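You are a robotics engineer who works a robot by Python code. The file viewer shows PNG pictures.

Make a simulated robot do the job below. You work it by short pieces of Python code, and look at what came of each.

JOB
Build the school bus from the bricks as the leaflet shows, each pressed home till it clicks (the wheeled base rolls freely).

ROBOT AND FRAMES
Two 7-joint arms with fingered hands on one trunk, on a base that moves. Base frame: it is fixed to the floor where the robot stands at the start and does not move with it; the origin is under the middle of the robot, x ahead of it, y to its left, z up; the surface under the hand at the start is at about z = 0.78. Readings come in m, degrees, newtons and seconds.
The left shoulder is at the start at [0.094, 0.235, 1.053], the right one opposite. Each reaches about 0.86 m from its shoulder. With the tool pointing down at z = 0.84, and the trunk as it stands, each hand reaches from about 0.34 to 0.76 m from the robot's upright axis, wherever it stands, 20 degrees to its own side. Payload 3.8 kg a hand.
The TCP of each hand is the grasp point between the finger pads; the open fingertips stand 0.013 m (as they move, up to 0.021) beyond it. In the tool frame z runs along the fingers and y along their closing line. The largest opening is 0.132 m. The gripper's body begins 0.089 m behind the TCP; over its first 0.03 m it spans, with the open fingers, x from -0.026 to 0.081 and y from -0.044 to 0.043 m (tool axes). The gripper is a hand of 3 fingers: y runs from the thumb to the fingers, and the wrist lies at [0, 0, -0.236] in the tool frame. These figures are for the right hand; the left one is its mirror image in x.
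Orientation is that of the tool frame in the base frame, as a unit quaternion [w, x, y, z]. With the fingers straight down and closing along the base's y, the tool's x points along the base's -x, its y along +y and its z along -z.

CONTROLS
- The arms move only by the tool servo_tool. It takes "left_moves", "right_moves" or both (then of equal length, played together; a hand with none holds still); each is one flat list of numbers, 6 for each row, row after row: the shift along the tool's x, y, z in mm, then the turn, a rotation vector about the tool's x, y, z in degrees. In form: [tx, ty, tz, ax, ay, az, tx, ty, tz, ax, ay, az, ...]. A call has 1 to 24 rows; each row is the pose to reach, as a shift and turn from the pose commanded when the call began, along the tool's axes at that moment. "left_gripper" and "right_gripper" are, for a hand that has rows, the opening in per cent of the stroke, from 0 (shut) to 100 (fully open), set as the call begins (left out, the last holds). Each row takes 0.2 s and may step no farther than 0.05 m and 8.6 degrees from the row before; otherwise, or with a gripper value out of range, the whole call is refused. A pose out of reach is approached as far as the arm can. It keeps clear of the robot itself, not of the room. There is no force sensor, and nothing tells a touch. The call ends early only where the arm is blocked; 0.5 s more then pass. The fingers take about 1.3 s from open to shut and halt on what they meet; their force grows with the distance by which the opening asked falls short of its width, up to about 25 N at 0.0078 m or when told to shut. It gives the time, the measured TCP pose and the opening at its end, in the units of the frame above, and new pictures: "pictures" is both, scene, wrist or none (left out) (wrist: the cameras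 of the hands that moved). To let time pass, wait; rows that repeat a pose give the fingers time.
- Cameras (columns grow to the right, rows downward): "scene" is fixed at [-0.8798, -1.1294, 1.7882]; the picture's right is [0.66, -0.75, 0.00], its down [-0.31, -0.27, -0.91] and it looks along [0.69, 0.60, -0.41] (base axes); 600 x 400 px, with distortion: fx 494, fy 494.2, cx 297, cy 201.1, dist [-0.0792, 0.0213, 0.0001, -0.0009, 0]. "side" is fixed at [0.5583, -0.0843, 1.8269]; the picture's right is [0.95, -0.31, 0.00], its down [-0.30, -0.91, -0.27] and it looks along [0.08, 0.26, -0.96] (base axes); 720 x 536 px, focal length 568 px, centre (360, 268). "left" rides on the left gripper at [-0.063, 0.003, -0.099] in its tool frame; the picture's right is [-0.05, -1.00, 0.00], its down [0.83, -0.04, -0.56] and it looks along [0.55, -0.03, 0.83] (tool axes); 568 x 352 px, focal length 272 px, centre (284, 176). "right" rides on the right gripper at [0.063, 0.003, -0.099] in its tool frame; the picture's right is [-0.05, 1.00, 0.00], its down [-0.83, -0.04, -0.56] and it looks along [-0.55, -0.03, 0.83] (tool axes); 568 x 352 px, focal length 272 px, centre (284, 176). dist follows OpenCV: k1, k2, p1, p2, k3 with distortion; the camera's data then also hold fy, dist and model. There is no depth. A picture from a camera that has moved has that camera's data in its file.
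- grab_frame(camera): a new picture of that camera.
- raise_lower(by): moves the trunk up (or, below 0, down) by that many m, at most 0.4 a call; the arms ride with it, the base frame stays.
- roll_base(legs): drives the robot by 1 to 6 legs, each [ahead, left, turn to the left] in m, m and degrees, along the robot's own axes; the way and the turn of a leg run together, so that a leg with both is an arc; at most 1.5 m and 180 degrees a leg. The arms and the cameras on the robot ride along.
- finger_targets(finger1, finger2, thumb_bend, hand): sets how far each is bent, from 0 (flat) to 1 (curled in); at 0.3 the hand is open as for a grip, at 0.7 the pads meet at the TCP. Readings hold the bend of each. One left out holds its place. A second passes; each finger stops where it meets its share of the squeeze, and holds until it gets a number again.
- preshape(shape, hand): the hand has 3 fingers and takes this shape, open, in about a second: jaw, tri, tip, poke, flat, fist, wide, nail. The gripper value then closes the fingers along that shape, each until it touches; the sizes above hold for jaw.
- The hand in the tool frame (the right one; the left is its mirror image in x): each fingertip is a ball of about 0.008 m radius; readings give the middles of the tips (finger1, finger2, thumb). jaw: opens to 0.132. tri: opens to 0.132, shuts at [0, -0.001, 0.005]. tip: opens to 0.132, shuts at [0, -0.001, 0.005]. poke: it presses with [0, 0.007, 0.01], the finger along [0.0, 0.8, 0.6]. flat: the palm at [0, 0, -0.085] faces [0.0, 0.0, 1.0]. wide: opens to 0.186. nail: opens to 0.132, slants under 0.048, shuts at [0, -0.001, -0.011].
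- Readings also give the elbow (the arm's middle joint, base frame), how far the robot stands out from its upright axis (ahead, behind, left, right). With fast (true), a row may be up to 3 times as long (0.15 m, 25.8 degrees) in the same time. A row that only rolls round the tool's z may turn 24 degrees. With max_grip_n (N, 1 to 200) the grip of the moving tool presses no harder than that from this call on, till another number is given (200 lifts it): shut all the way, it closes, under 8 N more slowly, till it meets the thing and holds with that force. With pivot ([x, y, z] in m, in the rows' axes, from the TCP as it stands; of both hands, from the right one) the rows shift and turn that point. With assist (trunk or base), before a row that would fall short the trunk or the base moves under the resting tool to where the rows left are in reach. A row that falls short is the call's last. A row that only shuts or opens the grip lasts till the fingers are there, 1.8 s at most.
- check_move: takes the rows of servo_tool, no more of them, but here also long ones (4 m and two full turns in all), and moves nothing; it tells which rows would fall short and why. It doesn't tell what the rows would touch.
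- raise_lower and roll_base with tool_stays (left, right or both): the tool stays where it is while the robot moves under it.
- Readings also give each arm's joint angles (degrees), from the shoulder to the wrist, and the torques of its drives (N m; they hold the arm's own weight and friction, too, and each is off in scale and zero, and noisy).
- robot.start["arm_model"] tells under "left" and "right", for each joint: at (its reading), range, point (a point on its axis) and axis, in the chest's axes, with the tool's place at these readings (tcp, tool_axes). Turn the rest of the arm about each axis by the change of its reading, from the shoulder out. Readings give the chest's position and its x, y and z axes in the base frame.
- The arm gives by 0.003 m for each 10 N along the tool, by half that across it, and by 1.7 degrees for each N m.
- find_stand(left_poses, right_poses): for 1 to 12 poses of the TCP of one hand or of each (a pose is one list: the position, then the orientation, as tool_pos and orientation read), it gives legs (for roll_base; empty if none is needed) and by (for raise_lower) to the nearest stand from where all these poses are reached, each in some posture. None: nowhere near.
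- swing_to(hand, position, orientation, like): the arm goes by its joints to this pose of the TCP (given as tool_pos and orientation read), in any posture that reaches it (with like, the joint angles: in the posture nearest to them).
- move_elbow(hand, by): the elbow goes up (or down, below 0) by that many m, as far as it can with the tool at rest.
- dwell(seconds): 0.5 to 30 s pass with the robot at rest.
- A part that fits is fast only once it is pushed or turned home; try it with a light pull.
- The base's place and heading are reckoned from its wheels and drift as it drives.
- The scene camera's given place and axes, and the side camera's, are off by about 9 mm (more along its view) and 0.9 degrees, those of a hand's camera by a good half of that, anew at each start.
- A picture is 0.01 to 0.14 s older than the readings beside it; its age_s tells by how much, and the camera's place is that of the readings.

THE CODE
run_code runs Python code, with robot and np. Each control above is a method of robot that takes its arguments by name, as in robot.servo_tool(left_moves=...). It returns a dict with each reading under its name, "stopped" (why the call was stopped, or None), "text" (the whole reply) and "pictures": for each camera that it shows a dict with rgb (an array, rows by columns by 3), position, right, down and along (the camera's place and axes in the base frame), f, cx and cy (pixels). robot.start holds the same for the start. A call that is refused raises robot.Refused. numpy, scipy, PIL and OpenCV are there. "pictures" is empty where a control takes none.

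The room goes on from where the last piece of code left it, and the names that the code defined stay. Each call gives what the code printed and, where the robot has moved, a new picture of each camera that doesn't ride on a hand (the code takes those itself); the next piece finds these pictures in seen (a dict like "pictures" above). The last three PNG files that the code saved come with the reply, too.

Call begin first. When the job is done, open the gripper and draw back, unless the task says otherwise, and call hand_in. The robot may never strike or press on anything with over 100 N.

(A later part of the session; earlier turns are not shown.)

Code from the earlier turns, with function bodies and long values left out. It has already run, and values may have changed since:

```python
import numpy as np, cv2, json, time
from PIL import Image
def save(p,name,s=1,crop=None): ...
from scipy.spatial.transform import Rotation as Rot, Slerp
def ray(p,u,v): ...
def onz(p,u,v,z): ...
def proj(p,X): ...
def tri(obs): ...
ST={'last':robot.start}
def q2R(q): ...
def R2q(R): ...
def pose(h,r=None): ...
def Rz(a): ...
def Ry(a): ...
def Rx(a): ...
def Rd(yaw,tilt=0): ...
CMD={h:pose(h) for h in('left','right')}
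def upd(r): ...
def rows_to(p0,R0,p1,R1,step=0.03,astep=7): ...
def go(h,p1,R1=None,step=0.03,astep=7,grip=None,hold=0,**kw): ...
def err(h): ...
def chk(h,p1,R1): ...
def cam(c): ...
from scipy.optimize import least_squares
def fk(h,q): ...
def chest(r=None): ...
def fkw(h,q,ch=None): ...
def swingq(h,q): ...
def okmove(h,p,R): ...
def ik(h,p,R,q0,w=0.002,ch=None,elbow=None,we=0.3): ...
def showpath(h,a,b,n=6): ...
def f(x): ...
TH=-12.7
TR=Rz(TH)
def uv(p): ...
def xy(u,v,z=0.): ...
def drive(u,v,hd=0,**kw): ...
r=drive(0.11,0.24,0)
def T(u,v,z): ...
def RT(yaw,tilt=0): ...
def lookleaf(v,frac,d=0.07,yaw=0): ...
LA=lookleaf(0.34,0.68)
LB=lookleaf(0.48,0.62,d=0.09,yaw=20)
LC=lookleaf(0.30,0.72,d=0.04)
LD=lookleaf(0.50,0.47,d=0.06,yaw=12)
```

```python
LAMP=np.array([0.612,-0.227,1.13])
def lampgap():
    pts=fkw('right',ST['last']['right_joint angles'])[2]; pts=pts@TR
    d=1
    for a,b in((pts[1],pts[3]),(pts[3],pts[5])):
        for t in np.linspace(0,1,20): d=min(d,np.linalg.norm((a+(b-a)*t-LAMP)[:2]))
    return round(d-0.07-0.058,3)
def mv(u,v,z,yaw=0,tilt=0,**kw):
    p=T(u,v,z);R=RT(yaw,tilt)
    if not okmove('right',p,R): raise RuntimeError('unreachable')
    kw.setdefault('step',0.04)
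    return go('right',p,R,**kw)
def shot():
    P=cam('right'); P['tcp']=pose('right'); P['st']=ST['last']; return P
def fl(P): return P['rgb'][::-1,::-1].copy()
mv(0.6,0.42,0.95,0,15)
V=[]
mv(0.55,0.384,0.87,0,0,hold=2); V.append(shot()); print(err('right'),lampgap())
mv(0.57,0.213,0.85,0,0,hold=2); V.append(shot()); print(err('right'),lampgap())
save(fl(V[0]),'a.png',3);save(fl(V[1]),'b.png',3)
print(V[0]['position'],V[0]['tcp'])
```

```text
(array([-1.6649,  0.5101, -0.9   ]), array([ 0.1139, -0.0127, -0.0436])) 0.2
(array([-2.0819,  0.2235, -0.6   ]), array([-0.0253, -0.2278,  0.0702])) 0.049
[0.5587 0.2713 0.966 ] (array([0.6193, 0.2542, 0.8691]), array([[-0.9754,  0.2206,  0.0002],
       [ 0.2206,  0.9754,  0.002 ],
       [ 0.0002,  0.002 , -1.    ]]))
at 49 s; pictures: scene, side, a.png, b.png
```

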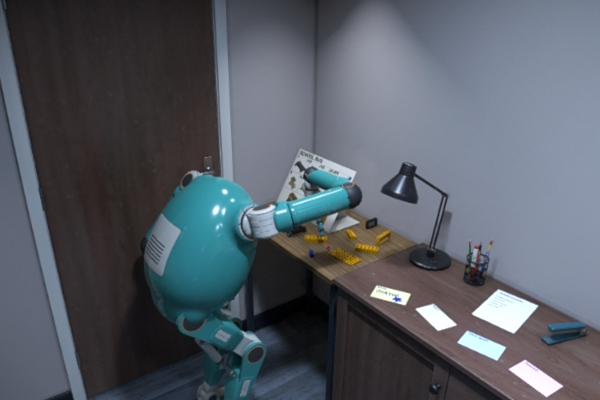

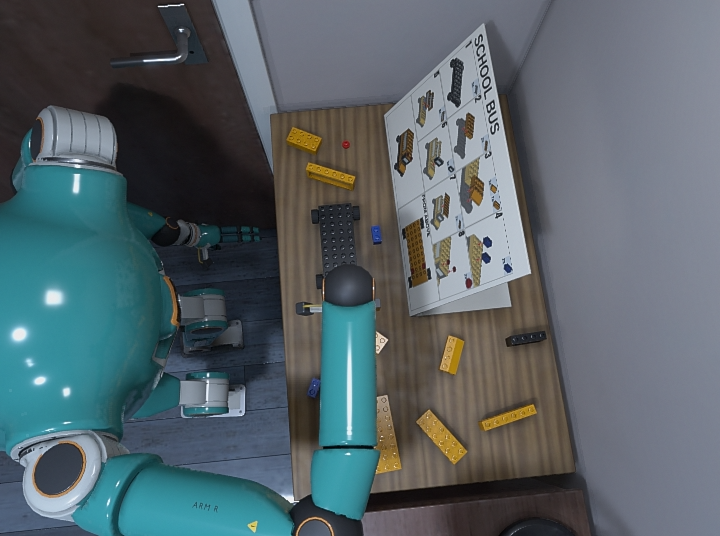

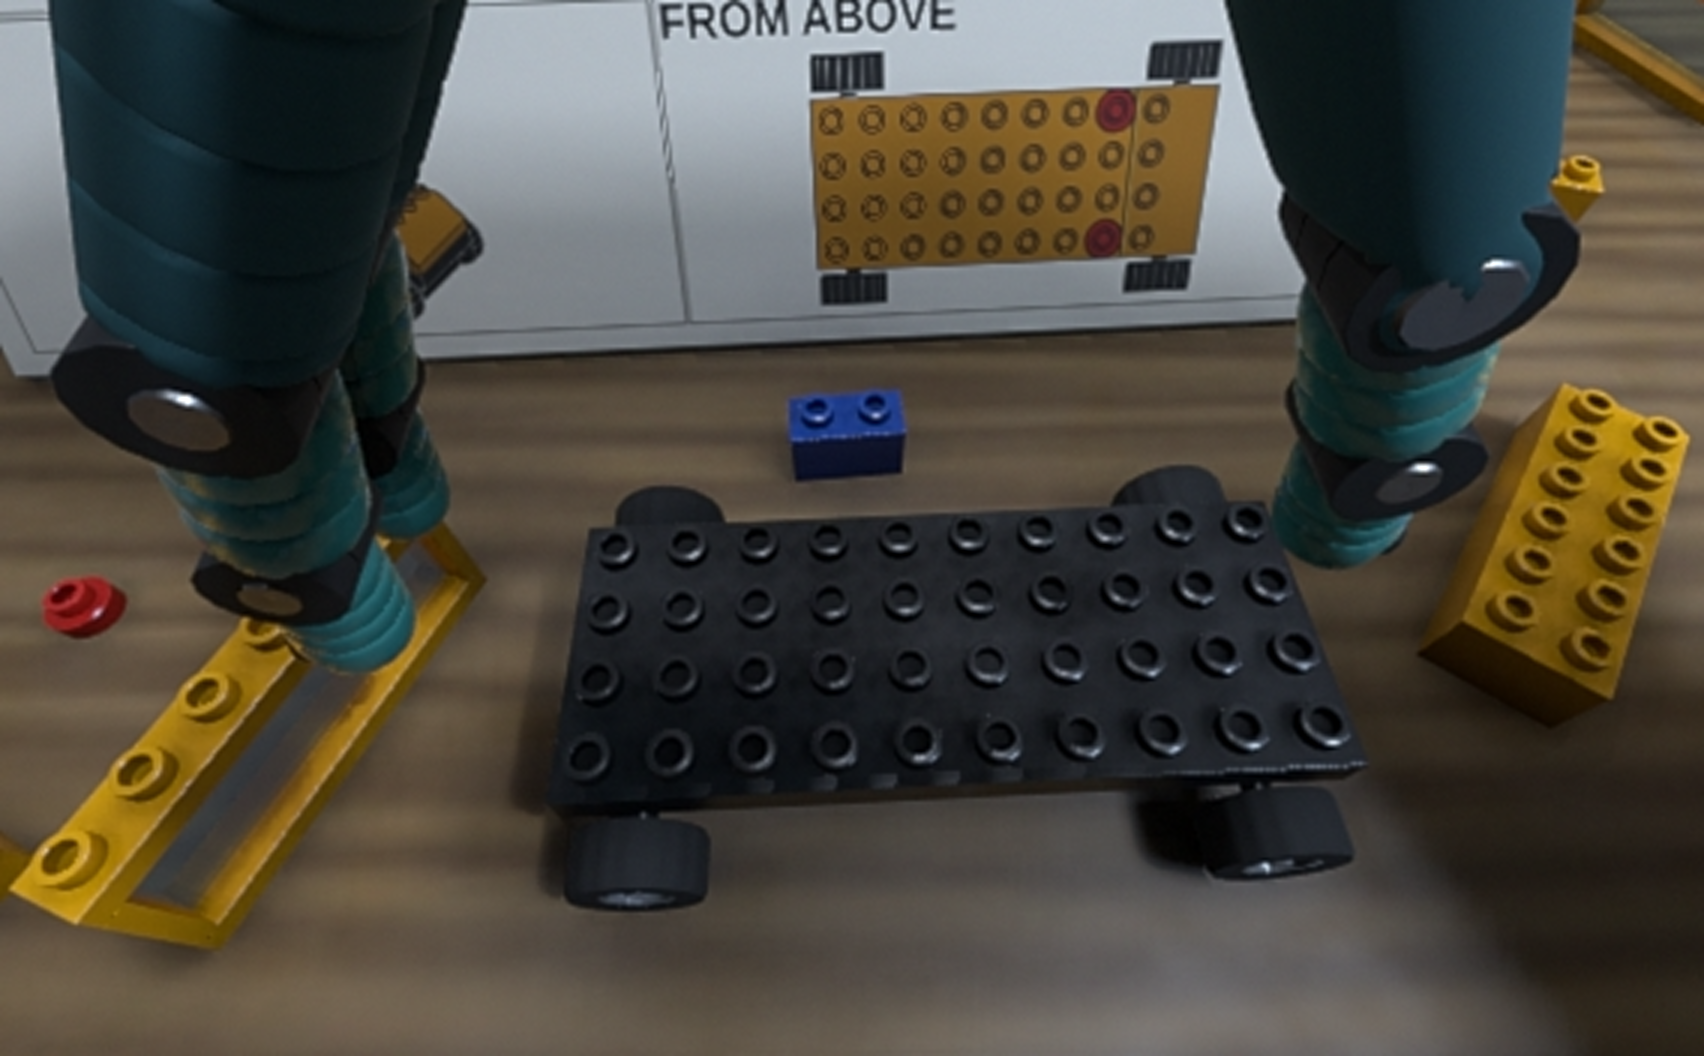

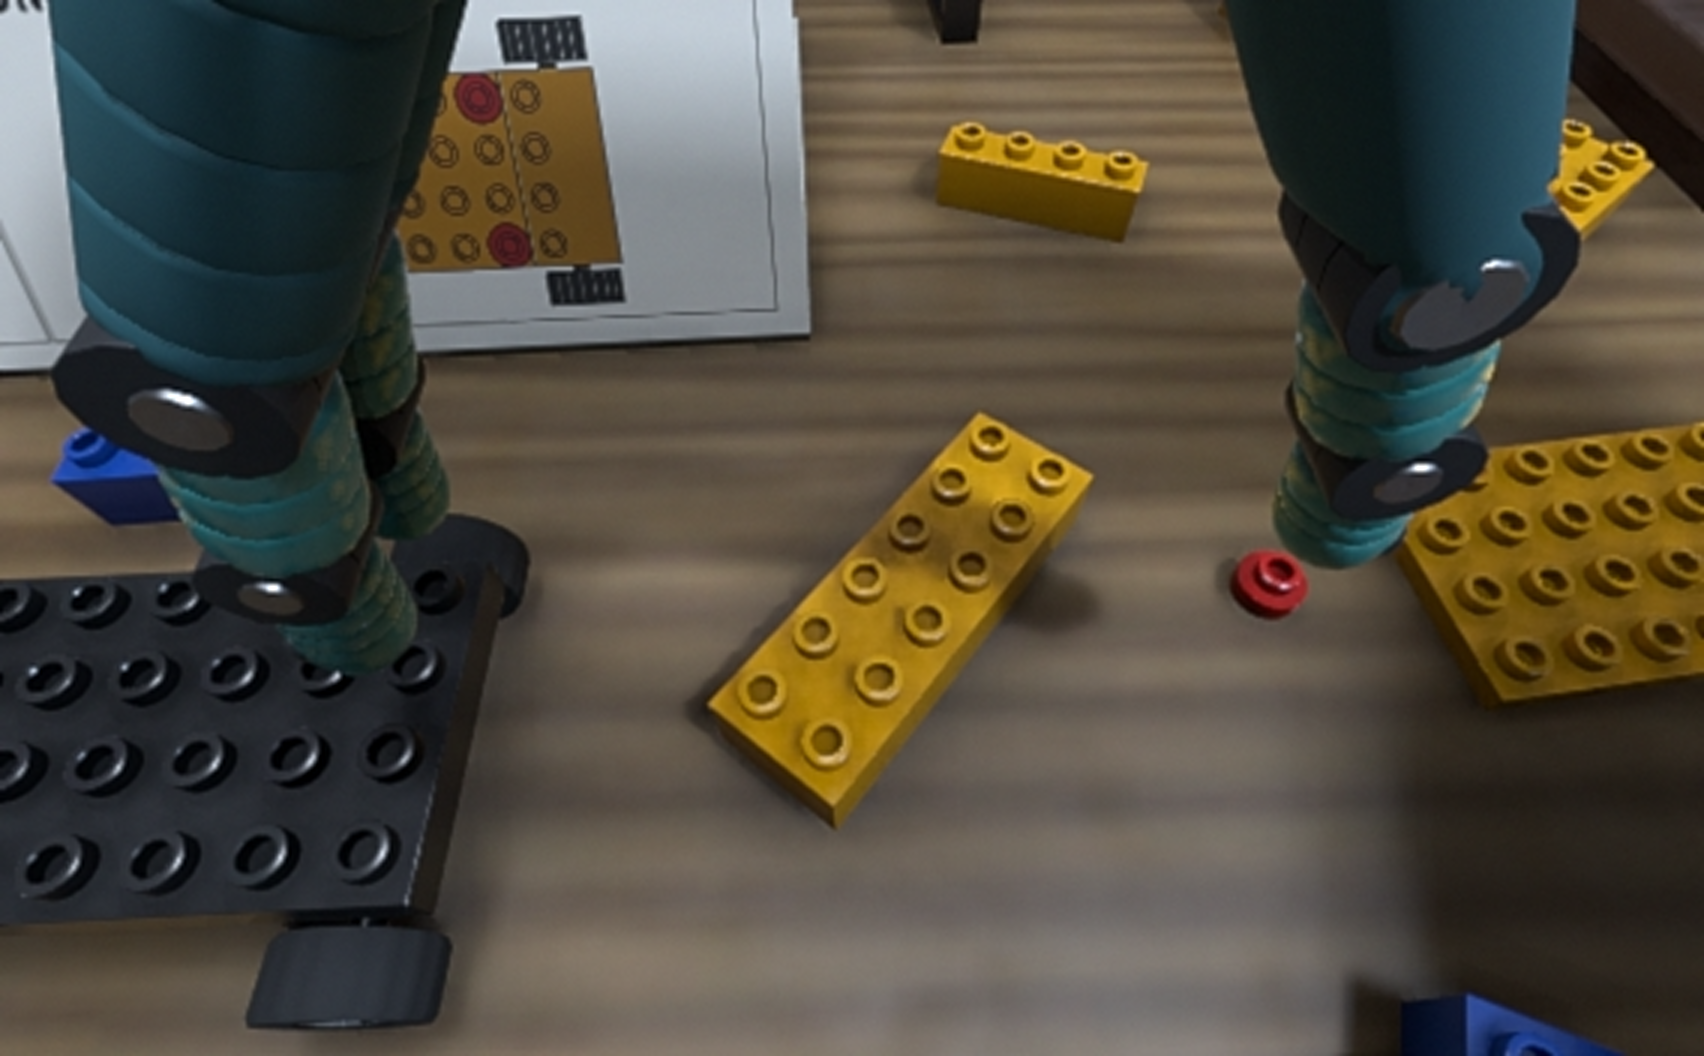

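```python
print(ST['last']['right_joint angles'],uv(ST['last']['right_elbow']))
for (u,v,z,yaw,tilt) in [(0.58,0.22,0.84,45,0),(0.58,0.22,0.86,90,0),(0.575,0.23,0.84,135,0),(0.57,0.24,0.89,60,0),(0.56,0.24,0.85,-45,0),(0.58,0.22,0.835,-90,0),(0.57,0.24,0.88,-120,0),(0.58,0.21,0.84,-80,25),(0.57,0.23,0.85,0,25),(0.56,0.25,0.88,0,-15)]:
    try: r=mv(u,v,z,yaw,tilt,hold=2)
    except RuntimeError: continue
    V.append(shot()); print((yaw,tilt),err('right'),lampgap(),r['right_joint angles'],uv(r['right_elbow']))
ims=[fl(P) for P in V]
while len(ims)%3: ims.append(ims[0]*0)
save(np.vstack([np.hstack(ims[i:i+3]) for i in range(0,len(ims),3)]),'a.png')
```

```text
[122.8, 48.6, -81.1, 107.1, 98.5, -84.4, -4.8] [ 0.5168 -0.0809  1.1075]
(45, 0) (array([ 0.6238, -0.1068,  0.5   ]), array([ 0.0782,  0.1419, -0.0316])) 0.053 [119.9, 46.1, -79.7, 103.2, 96.3, -85.5, -51.5] [ 0.5163 -0.0739  1.0984]
(90, 0) (array([-0.8762,  0.1932, -0.8   ]), array([ 0.0179,  0.1611, -0.052 ])) 0.053 [121.8, 46.8, -77.8, 103.3, 98.4, -87.7, -96.4] [ 0.5174 -0.0745  1.103 ]
(135, 0) (array([-0.697 , -0.4614, -2.1   ]), array([0.1557, 0.0451, 0.3144])) 0.057 [118.9, 44.6, -77.6, 103.5, 95.3, -87.0, -140.0] [ 0.5198 -0.0644  1.088 ]
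(60, 0) (array([-0.7178,  0.484 , -0.5   ]), array([-0.059, -0.151, -0.12 ])) 0.07 [126.0, 44.4, -77.0, 102.1, 101.7, -89.5, -64.0] [ 0.5162 -0.0543  1.125 ]
(-45, 0) (array([-0.4624, -0.3144, -0.4   ]), array([-0.1557, -0.0451, -0.1977])) 0.071 [127.1, 44.1, -86.3, 104.9, 100.8, -80.5, 42.4] [ 0.5164 -0.0536  1.1288]
(-90, 0) (array([0.2238, 0.0932, 0.    ]), array([-0.    ,  0.    , -0.1235])) 0.063 [128.1, 46.6, -90.6, 103.5, 101.6, -77.2, 82.7] [ 0.514  -0.0661  1.1332]
(-120, 0) (array([-0.0178,  0.284 , -0.7   ]), array([ 0.046, -0.105, -0.015])) 0.078 [133.3, 45.0, -88.9, 102.3, 106.7, -80.0, 113.8] [ 0.5104 -0.048   1.1601]
(-80, 25) (array([-1.5777, -0.1515,  0.4   ]), array([0.1729, 0.0851, 0.1075])) 0.14 [132.9, 31.2, -96.4, 94.1, 99.9, -95.7, 77.6] [0.52   0.0254 1.1383]
(0, 25) (array([-0.7193, -0.4606, -1.1   ]), array([ 0.0314, -0.2237,  0.2447])) 0.077 [134.3, 45.1, -95.6, 123.9, 74.7, -76.5, 21.2] [ 0.5087 -0.0465  1.1663]
(0, -15) (array([-0.8609, -0.5698,  0.7   ]), array([ 0.2207, -0.1171,  0.3963])) 0.09 [129.9, 40.7, -87.4, 89.3, 119.4, -86.5, -16.4] [ 0.5186 -0.032   1.1388]
at 71 s; pictures: scene, side, a.png
```

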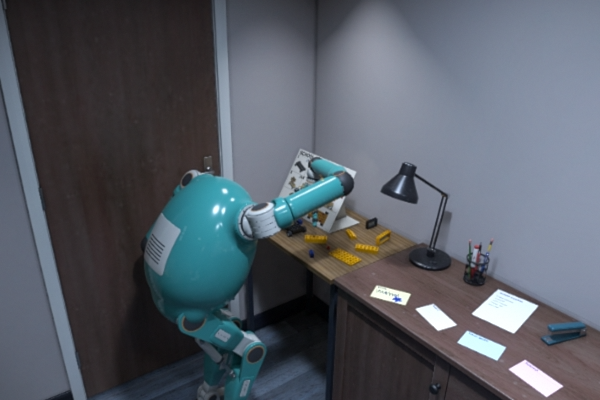

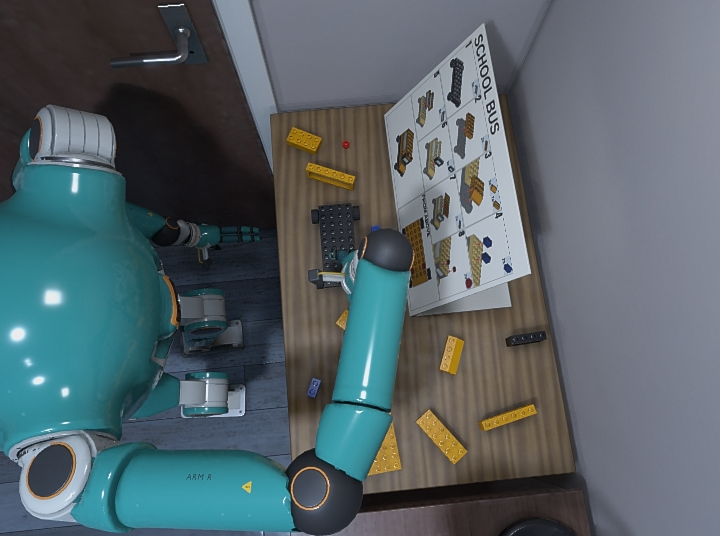

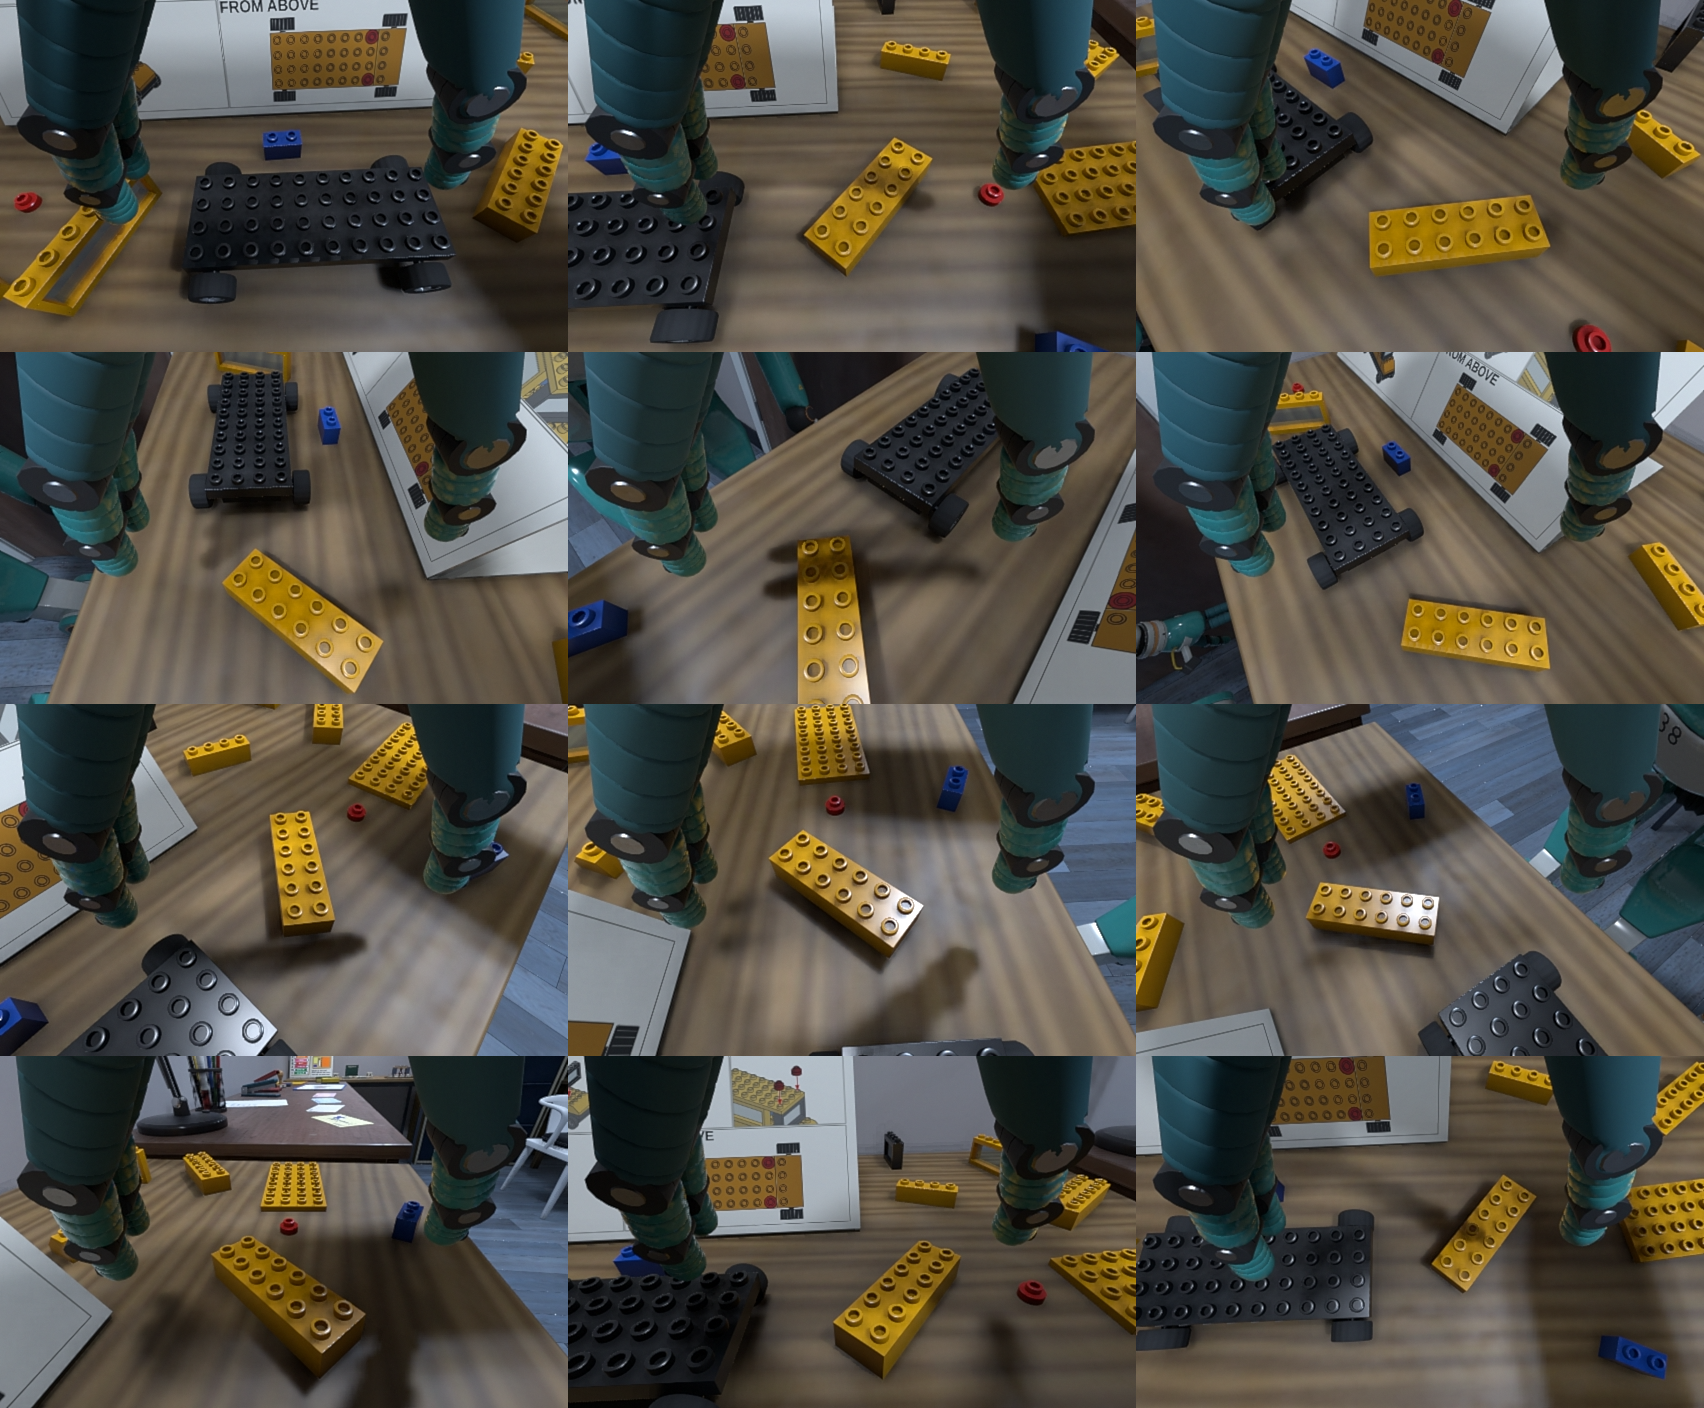

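```python
from scipy.ndimage import map_coordinates, gaussian_filter
CAL=dict(dt=np.zeros(3),dr=np.zeros(3),f=271.8)
def nomcam(P):
    R=np.stack([-np.array(P['right']),-np.array(P['down']),np.array(P['along'])],1)
    U,_,Vt=np.linalg.svd(R); return np.array(P['position'],float),U@Vt
def rv(x): return Rot.from_rotvec(x).as_matrix()
# nominal camera in tool frame
NT=np.mean([P['tcp'][1].T@(nomcam(P)[0]-P['tcp'][0]) for P in V],0)
NR=Rot.from_matrix([P['tcp'][1].T@nomcam(P)[1] for P in V]).mean().as_matrix()
print(NT,NR,np.std([P['tcp'][1].T@(nomcam(P)[0]-P['tcp'][0]) for P in V],0))
def toolof(P):
    p,R=nomcam(P); Rt=R@NR.T; return p-Rt@NT,Rt
def camof(P,cal=None,d=None):
    cal=cal or CAL
    p,R=toolof(P)
    if d is not None: p=p+d[:3]; R=rv(d[3:])@R
    return p+R@(NT+cal['dt']), R@NR@rv(cal['dr']), cal['f']
def pj(C,X):
    Y=(np.asarray(X)-C[0])@C[1]; return np.stack([283.5+C[2]*Y[...,0]/Y[...,2],175.5+C[2]*Y[...,1]/Y[...,2]],-1)
def bp(C,u,v,z):
    d=C[1]@np.array([(u-283.5)/C[2],(v-175.5)/C[2],1]); return C[0]+d*(z-C[0][2])/d[2]
# clicked corners of the top face in the montage (cyclic order)
clk={1:[(804,235),(894,138),(932,158),(847,268)],2:[(1369,212),(1534,195),(1549,231),(1369,268)],
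     3:[(223,582),(256,548),(383,642),(355,692)],5:[(1408,599),(1546,618),(1549,668),(1402,643)],
     6:[(270,815),(310,811),(334,922),(283,926)],7:[(769,858),(803,830),(923,907),(894,942)],8:[(1318,882),(1440,898),(1437,933),(1307,916)],
     10:[(835,1322),(925,1241),(960,1254),(883,1347)],11:[(1433,1268),(1504,1175),(1535,1196),(1466,1291)]}
obs=[]
ref=None
for i,c in clk.items():
    c=np.array(c,float)-[(i%3)*568,(i//3)*352]
    W_=np.array([bp(camof(V[i]),u,v,0.80) for u,v in c])
    if ref is None: ref=W_
    for k in range(4): obs.append((i,int(np.argmin(np.linalg.norm(ref-W_[k],axis=1))),c[k]))
def f(x):
    cal=dict(dt=x[:3],dr=x[3:6],f=271.8); X=x[6:].reshape(4,3)
    return np.concatenate([pj(camof(V[i],cal),X[k])-c for i,k,c in obs]+[x[:3]/0.01,x[3:6]/0.02])
s_=least_squares(f,np.r_[np.zeros(6),ref.ravel()],loss='soft_l1')
X=s_.x[6:].reshape(4,3);print(s_.x[:3]*1000,np.degrees(s_.x[3:6]),np.sqrt(np.mean(s_.fun**2)));print(X,np.linalg.norm(X-np.roll(X,1,0),axis=1))
CAL['dt']=s_.x[:3];CAL['dr']=s_.x[3:6]
```

```text
[ 0.0627  0.0036 -0.0981] [[ 0.0524  0.8303 -0.5548]
 [-0.9986  0.0437 -0.0288]
 [ 0.0003  0.5556  0.8315]] [0.0006 0.0008 0.0011]
[ 8.8147  0.6441 -3.8371] [ 0.1956 -0.3317  0.0198] 2.354829694023245
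[[0.5981 0.114  0.7986]
 [0.6559 0.0349 0.7978]
 [0.6304 0.0172 0.7987]
 [0.5737 0.0955 0.7977]] [0.0306 0.098  0.031  0.0967]
at 71 s; pictures: none, as the robot has not moved
```

```python
PIT=0.016; BH=0.0192; PH=0.0064; SH=0.0036; SR=0.0048; SRI=0.0031; CLR=0.0001
class Part:
    # local frame: origin at the middle of the bottom face, x along nx studs, y along ny
    def __init__(s,nx,ny,h,kind='brick'):
        s.nx,s.ny,s.h,s.kind=nx,ny,h,kind; s.build()
    def build(s):
        a=s.nx*PIT/2-CLR;b=s.ny*PIT/2-CLR;h=s.h
        s.studs=np.array([[(i-(s.nx-1)/2)*PIT,(j-(s.ny-1)/2)*PIT,h] for i in range(s.nx) for j in range(s.ny)])
        prof=[(-a,0),(a,0),(a,h),(-a,h)]
        if s.kind=='slope':
            prof=[(-a,0),(a,0),(a,0.0035),(0,h),(-a,h)]; s.studs=s.studs[s.studs[:,0]<0]
        pts=[];tan=[];typ=[]
        def line(p,q):
            p=np.array(p);q=np.array(q);L=np.linalg.norm(q-p);n=max(1,int((L-0.002)/0.0015))
            for t in (np.linspace(0.0012/L,1-0.0012/L,n) if n>1 else [0.5]): pts.append(p+(q-p)*t);tan.append((q-p)/L);typ.append(0)
        def circ(c,r,t,n=12):
            for th in np.arange(n)*2*np.pi/n:
                pts.append(c+r*np.array([np.cos(th),np.sin(th),0]));tan.append(np.array([-np.sin(th),np.cos(th),0]));typ.append(t)
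        s.planes=[]
        if s.kind=='round':
            circ(np.array([0,0,h]),a,0,32);circ(np.array([0,0,0.]),a,0,32)
            for th in np.arange(32)*2*np.pi/32+np.pi/32: s.planes.append([np.cos(th),np.sin(th),0,a])
            s.planes+=[[0,0,1,h],[0,0,-1,0]]
        else:
            for k in range(len(prof)):
                p=prof[k];q=prof[(k+1)%len(prof)]
                for y in(-b,b): line((p[0],y,p[1]),(q[0],y,q[1]))
                line((p[0],-b,p[1]),(p[0],b,p[1]))
                n=np.array([q[1]-p[1],0,-(q[0]-p[0])]);n/=np.linalg.norm(n); s.planes.append([*n,n@[p[0],0,p[1]]])
            s.planes+=[[0,1,0,b],[0,-1,0,b]]
        s.planes=np.array(s.planes)
        for c in s.studs:
            circ(c+[0,0,SH],SR,1);circ(c+[0,0,SH],SRI,2)
        s.pts=np.array(pts);s.tan=np.array(tan);s.typ=np.array(typ)
def occluded(X,c,part,pose_,eps=0.00005,studs=True):
    p,R=pose_; Xl=(X-p)@R; cl=(c-p)@R; D=cl-Xl
    N=part.planes[:,:3]; d=part.planes[:,3]-eps
    num=d-Xl@N.T; den=D@N.T
    with np.errstate(divide='ignore',invalid='ignore'): t=num/den
    t1=np.min(np.where(den>0,t,np.inf),1); t0=np.max(np.where(den<0,t,-np.inf),1)
    occ=(t1>np.maximum(t0,0))&(t0<1)
    if studs and len(part.studs):
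        for zz in (0.3,0.65,0.97):
            t=(part.h+SH*zz-Xl[:,2])/D[:,2]; Y=Xl[:,:2]+D[:,:2]*t[:,None]
            dd=np.min(np.linalg.norm(Y[:,None]-part.studs[None,:,:2],axis=2),1)
            occ|=(t>0)&(dd<SR+0.0006)
    return occ
def fingermask(im):
    a=im.astype(float); m=((a[...,1]>a[...,0]*1.35+3)&(a[...,1]>a[...,2]*0.72)).astype(np.uint8)
    m=cv2.morphologyEx(m,cv2.MORPH_OPEN,np.ones((3,3),np.uint8))
    m=cv2.morphologyEx(m,cv2.MORPH_CLOSE,cv2.getStructuringElement(cv2.MORPH_ELLIPSE,(35,35)))
    return cv2.dilate(m,np.ones((7,7),np.uint8))>0
def prep(P):
    if 'im' not in P:
        P['im']=fl(P); a=P['im'].astype(float); P['sm']=gaussian_filter(a,(0.5,0.5,0)); P['mask']=fingermask(P['im'])
    return P
def visible(P,C,part,po,others=(),types=(0,1,2),usemask=True):
    X=part.pts@po[1].T+po[0]; q=pj(C,X)
    ok=np.isin(part.typ,types)&(q[:,0]>4)&(q[:,0]<563)&(q[:,1]>4)&(q[:,1]<347)&(((X-C[0])@C[1][:,2])>0.02)
    ok&=~occluded(X,C[0],part,po)
    for o,op in others: ok&=~occluded(X,C[0],o,op,eps=-0.0004)
    if usemask:
        qi=np.clip(q.round().astype(int),0,[567,351]); ok&=~P['mask'][qi[:,1],qi[:,0]]
    return np.where(ok)[0]
def measure(P,C,part,po,rad,others=(),types=(0,1,2),thr=3):
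    prep(P); idx=visible(P,C,part,po,others,types)
    X=part.pts[idx]@po[1].T+po[0]; q=pj(C,X); t=pj(C,X+1e-4*part.tan[idx]@po[1].T)-q
    t/=np.linalg.norm(t,axis=1)[:,None]+1e-12; n=np.stack([-t[:,1],t[:,0]],1)
    ss=np.arange(-rad-0.75,rad+0.76,0.25); prof=0
    for o in(-1,0,1):
        G=q[:,None]+n[:,None]*ss[None,:,None]+t[:,None]*o*np.where(part.typ[idx]==0,1.0,0.5)[:,None,None]
        prof=prof+np.stack([map_coordinates(P['sm'][...,c],[G[...,1],G[...,0]],order=1,mode='nearest') for c in range(3)],-1)/3
    g=np.linalg.norm(prof[:,4:]-prof[:,:-4],axis=2); s2=ss[2:-2]
    pk=(g[:,1:-1]>=g[:,:-2])&(g[:,1:-1]>g[:,2:]); sc=np.where(pk,g[:,1:-1]*np.exp(-0.5*(s2[1:-1]/rad*1.2)**2),0)
    k=np.argmax(sc,1)+1; ar=np.arange(len(k)); good=sc[ar,k-1]>thr
    a,b,c=g[ar,k-1],g[ar,k],g[ar,k+1]; off=s2[k]+0.25*np.clip(0.5*(a-c)/(a-2*b+c-1e-9),-1,1)
    w=np.clip(b/20,0.2,1)*np.where(part.typ[idx]==0,1,0.6)
    return dict(idx=idx[good],q=(q+n*off[:,None])[good],n=n[good],w=w[good])
def resid(C,part,po,m,pts=None):
    X=(part.pts if pts is None else pts)[m['idx']]@po[1].T+po[0]
    return np.sum((pj(C,X)-m['q'])*m['n'],1)
def overlay(P,items,name,s=3,crop=None,C=None):
    prep(P); C=C or camof(P); im=cv2.resize(P['im'],None,fx=s,fy=s,interpolation=cv2.INTER_CUBIC)
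    cols=[(255,0,255),(0,255,0),(255,60,60),(0,255,255),(255,255,255)]
    for k,(part,po) in enumerate(items):
        idx=visible(P,C,part,po,[o for j,o in enumerate(items) if j!=k]); q=pj(C,part.pts[idx]@po[1].T+po[0])
        for u,v in q: cv2.circle(im,(int(((u+.5)*s-.5)*16),int(((v+.5)*s-.5)*16)),18,cols[k%5],-1,cv2.LINE_AA,4)
    if crop: im=im[crop[1]*s:crop[3]*s,crop[0]*s:crop[2]*s]
    if name: Image.fromarray(im).save(name)
    return im
B26=Part(6,2,BH)
c0=X.mean(0); d0=X[1]-X[0]+X[2]-X[3]
po26=(np.array([c0[0],c0[1],c0[2]-BH]),Rz(np.degrees(np.arctan2(d0[1],d0[0]))))
def fit6(P,part,po,others=(),rads=(5,3,2,1.5),types=(0,1,2),C=None,pri=(0.003,0.05)):
    C=C or camof(P); x=np.zeros(6)
    mk=lambda x:(po[0]+x[:3],rv(x[3:])@po[1])
    for rad in rads:
        m=measure(P,C,part,mk(x),rad,others,types if rad<2.5 else (0,))
        s_=least_squares(lambda x:np.r_[resid(C,part,mk(x),m)*m['w'],x[:3]/pri[0],x[3:]/pri[1]],x,loss='soft_l1',f_scale=0.4,x_scale=[1e-3]*3+[1e-2]*3);x=s_.x
    rr=resid(C,part,mk(x),m)
    return mk(x),x,np.median(np.abs(rr)),len(rr)
ov=[];FV={}
for i in range(1,12):
    po,x,e,n=fit6(V[i],B26,po26); FV[i]=po; print(i,(x[:3]*1000).round(2),np.degrees(x[3:]).round(2),round(e,2),n)
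overlay(V[2],[(B26,FV[2])],'a.png',7,(215,175,435,295));overlay(V[10],[(B26,FV[10])],'b.png',7,(245,170,415,330));
```

```text
1 [0.01 1.6  1.07] [-0.03 -0.82 -0.11] 0.21 542
2 [-0.87  0.84  1.36] [ 0.35 -0.83 -0.06] 0.29 522
3 [ 0.04 -0.26  1.94] [ 0.93 -0.32  0.12] 0.17 522
4 [-0.02  0.23  1.27] [ 0.62  0.47 -0.17] 0.27 374
5 [-0.33  0.89  0.72] [ 0.75 -0.56 -0.01] 0.24 528
6 [0.34 0.46 0.82] [-1.82  0.9  -0.03] 0.26 546
7 [0.72 0.65 2.66] [-0.65 -0.17  0.1 ] 0.21 549
8 [1.41 0.37 2.19] [-0.99  0.19  0.2 ] 0.22 537
9 [0.68 1.1  1.54] [-0.68 -0.19  0.15] 0.28 531
10 [-1.19 -0.43  0.29] [-0.05 -0.73 -0.08] 0.23 551
11 [-0.17  0.21  3.16] [ 0.13 -0.97 -0.05] 0.21 484
at 71 s; pictures: a.png, b.png
```

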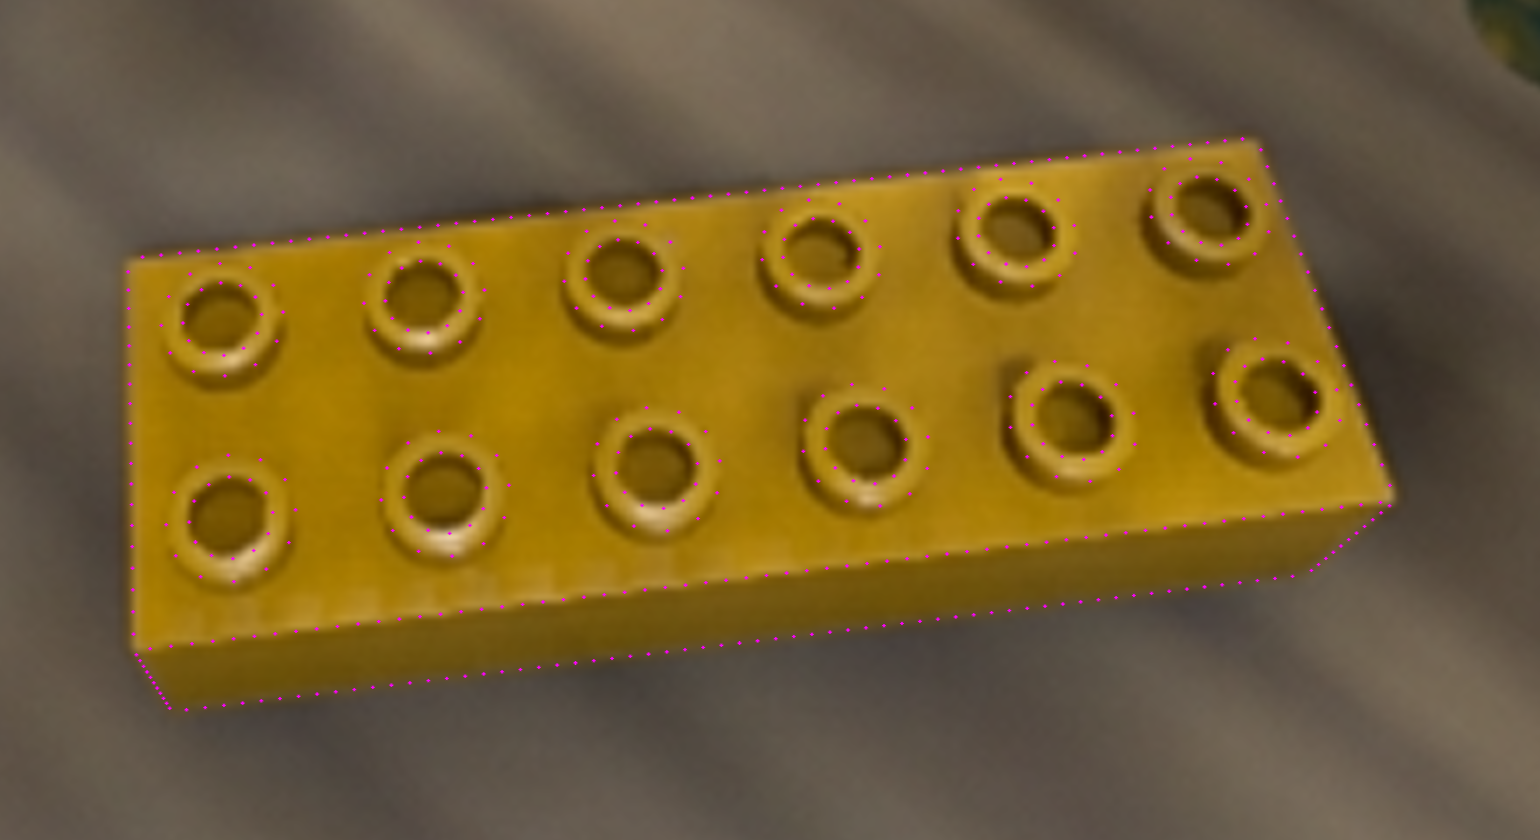

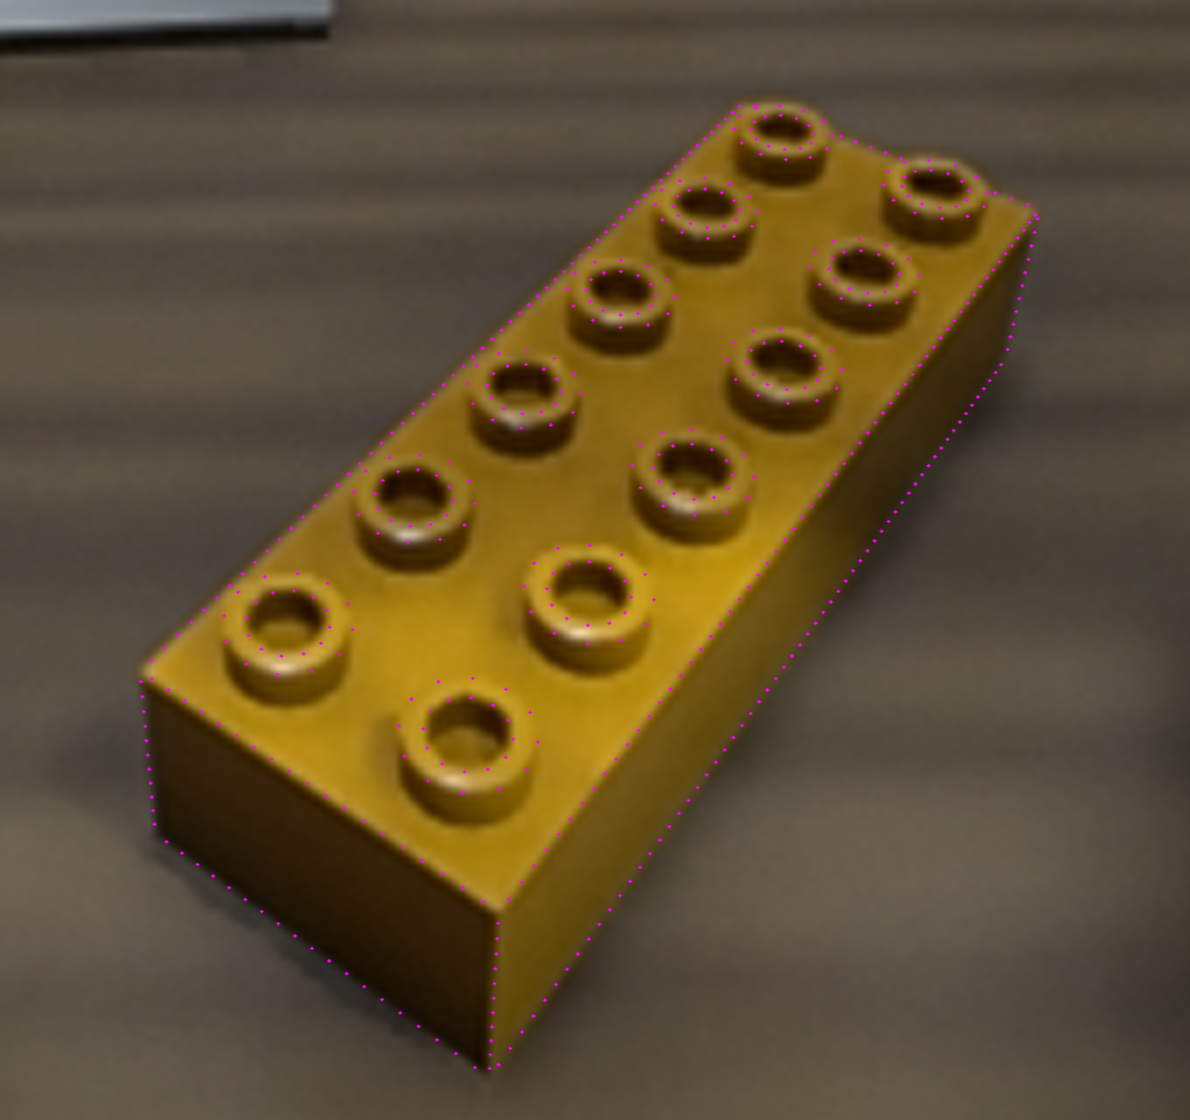

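```python
CH=Part(10,4,0.0096)
cc=np.array([(550,803),(590,528),(1264,501),(1367,765)])/3-0.33
for z in (0.80,0.805,0.81):
    W_=np.array([bp(camof(V[0]),u,v,z) for u,v in cc]); print(z,np.linalg.norm(W_-np.roll(W_,1,0),axis=1))
def init_from(P,corners,z,part,sc=1):
    # corners: first edge (0->1) runs along the part's x
    W_=np.array([bp(camof(P),u/sc,v/sc,z) for u,v in corners]); d=W_[1]-W_[0]+W_[2]-W_[3]
    return (W_.mean(0)-[0,0,part.h],Rz(np.degrees(np.arctan2(d[1],d[0]))))
poCH=init_from(V[0],[cc[1],cc[2],cc[3],cc[0]],0.805,CH)
po,x,e,n=fit6(V[0],CH,poCH,rads=(6,4,3,2,1.5)); print(po[0],x,e,n)
overlay(V[0],[(CH,po)],'a.png',5,(160,140,480,320))
po1,x,e,n=fit6(V[10],CH,po,rads=(6,4,3,2,1.5)); print(po[0],x,e,n)
overlay(V[10],[(CH,po1)],'b.png',6,(0,190,230,352));
overlay(V[3],[(CH,po)],'c.png',7,(170,0,350,170));
```

```text
0.8 [0.1699 0.0682 0.1718 0.0683]
0.805 [0.1649 0.0662 0.1667 0.0663]
0.81 [0.1599 0.0642 0.1617 0.0643]
[0.6222 0.2348 0.8004] [-0.0019  0.0024  0.005  -0.0062 -0.025   0.0001] 0.43840366764907956 1272
[0.6222 0.2348 0.8004] [-0.0029 -0.0013  0.0031  0.0066  0.0237  0.0045] 0.3618535767119908 604
at 71 s; pictures: a.png, b.png, c.png
```

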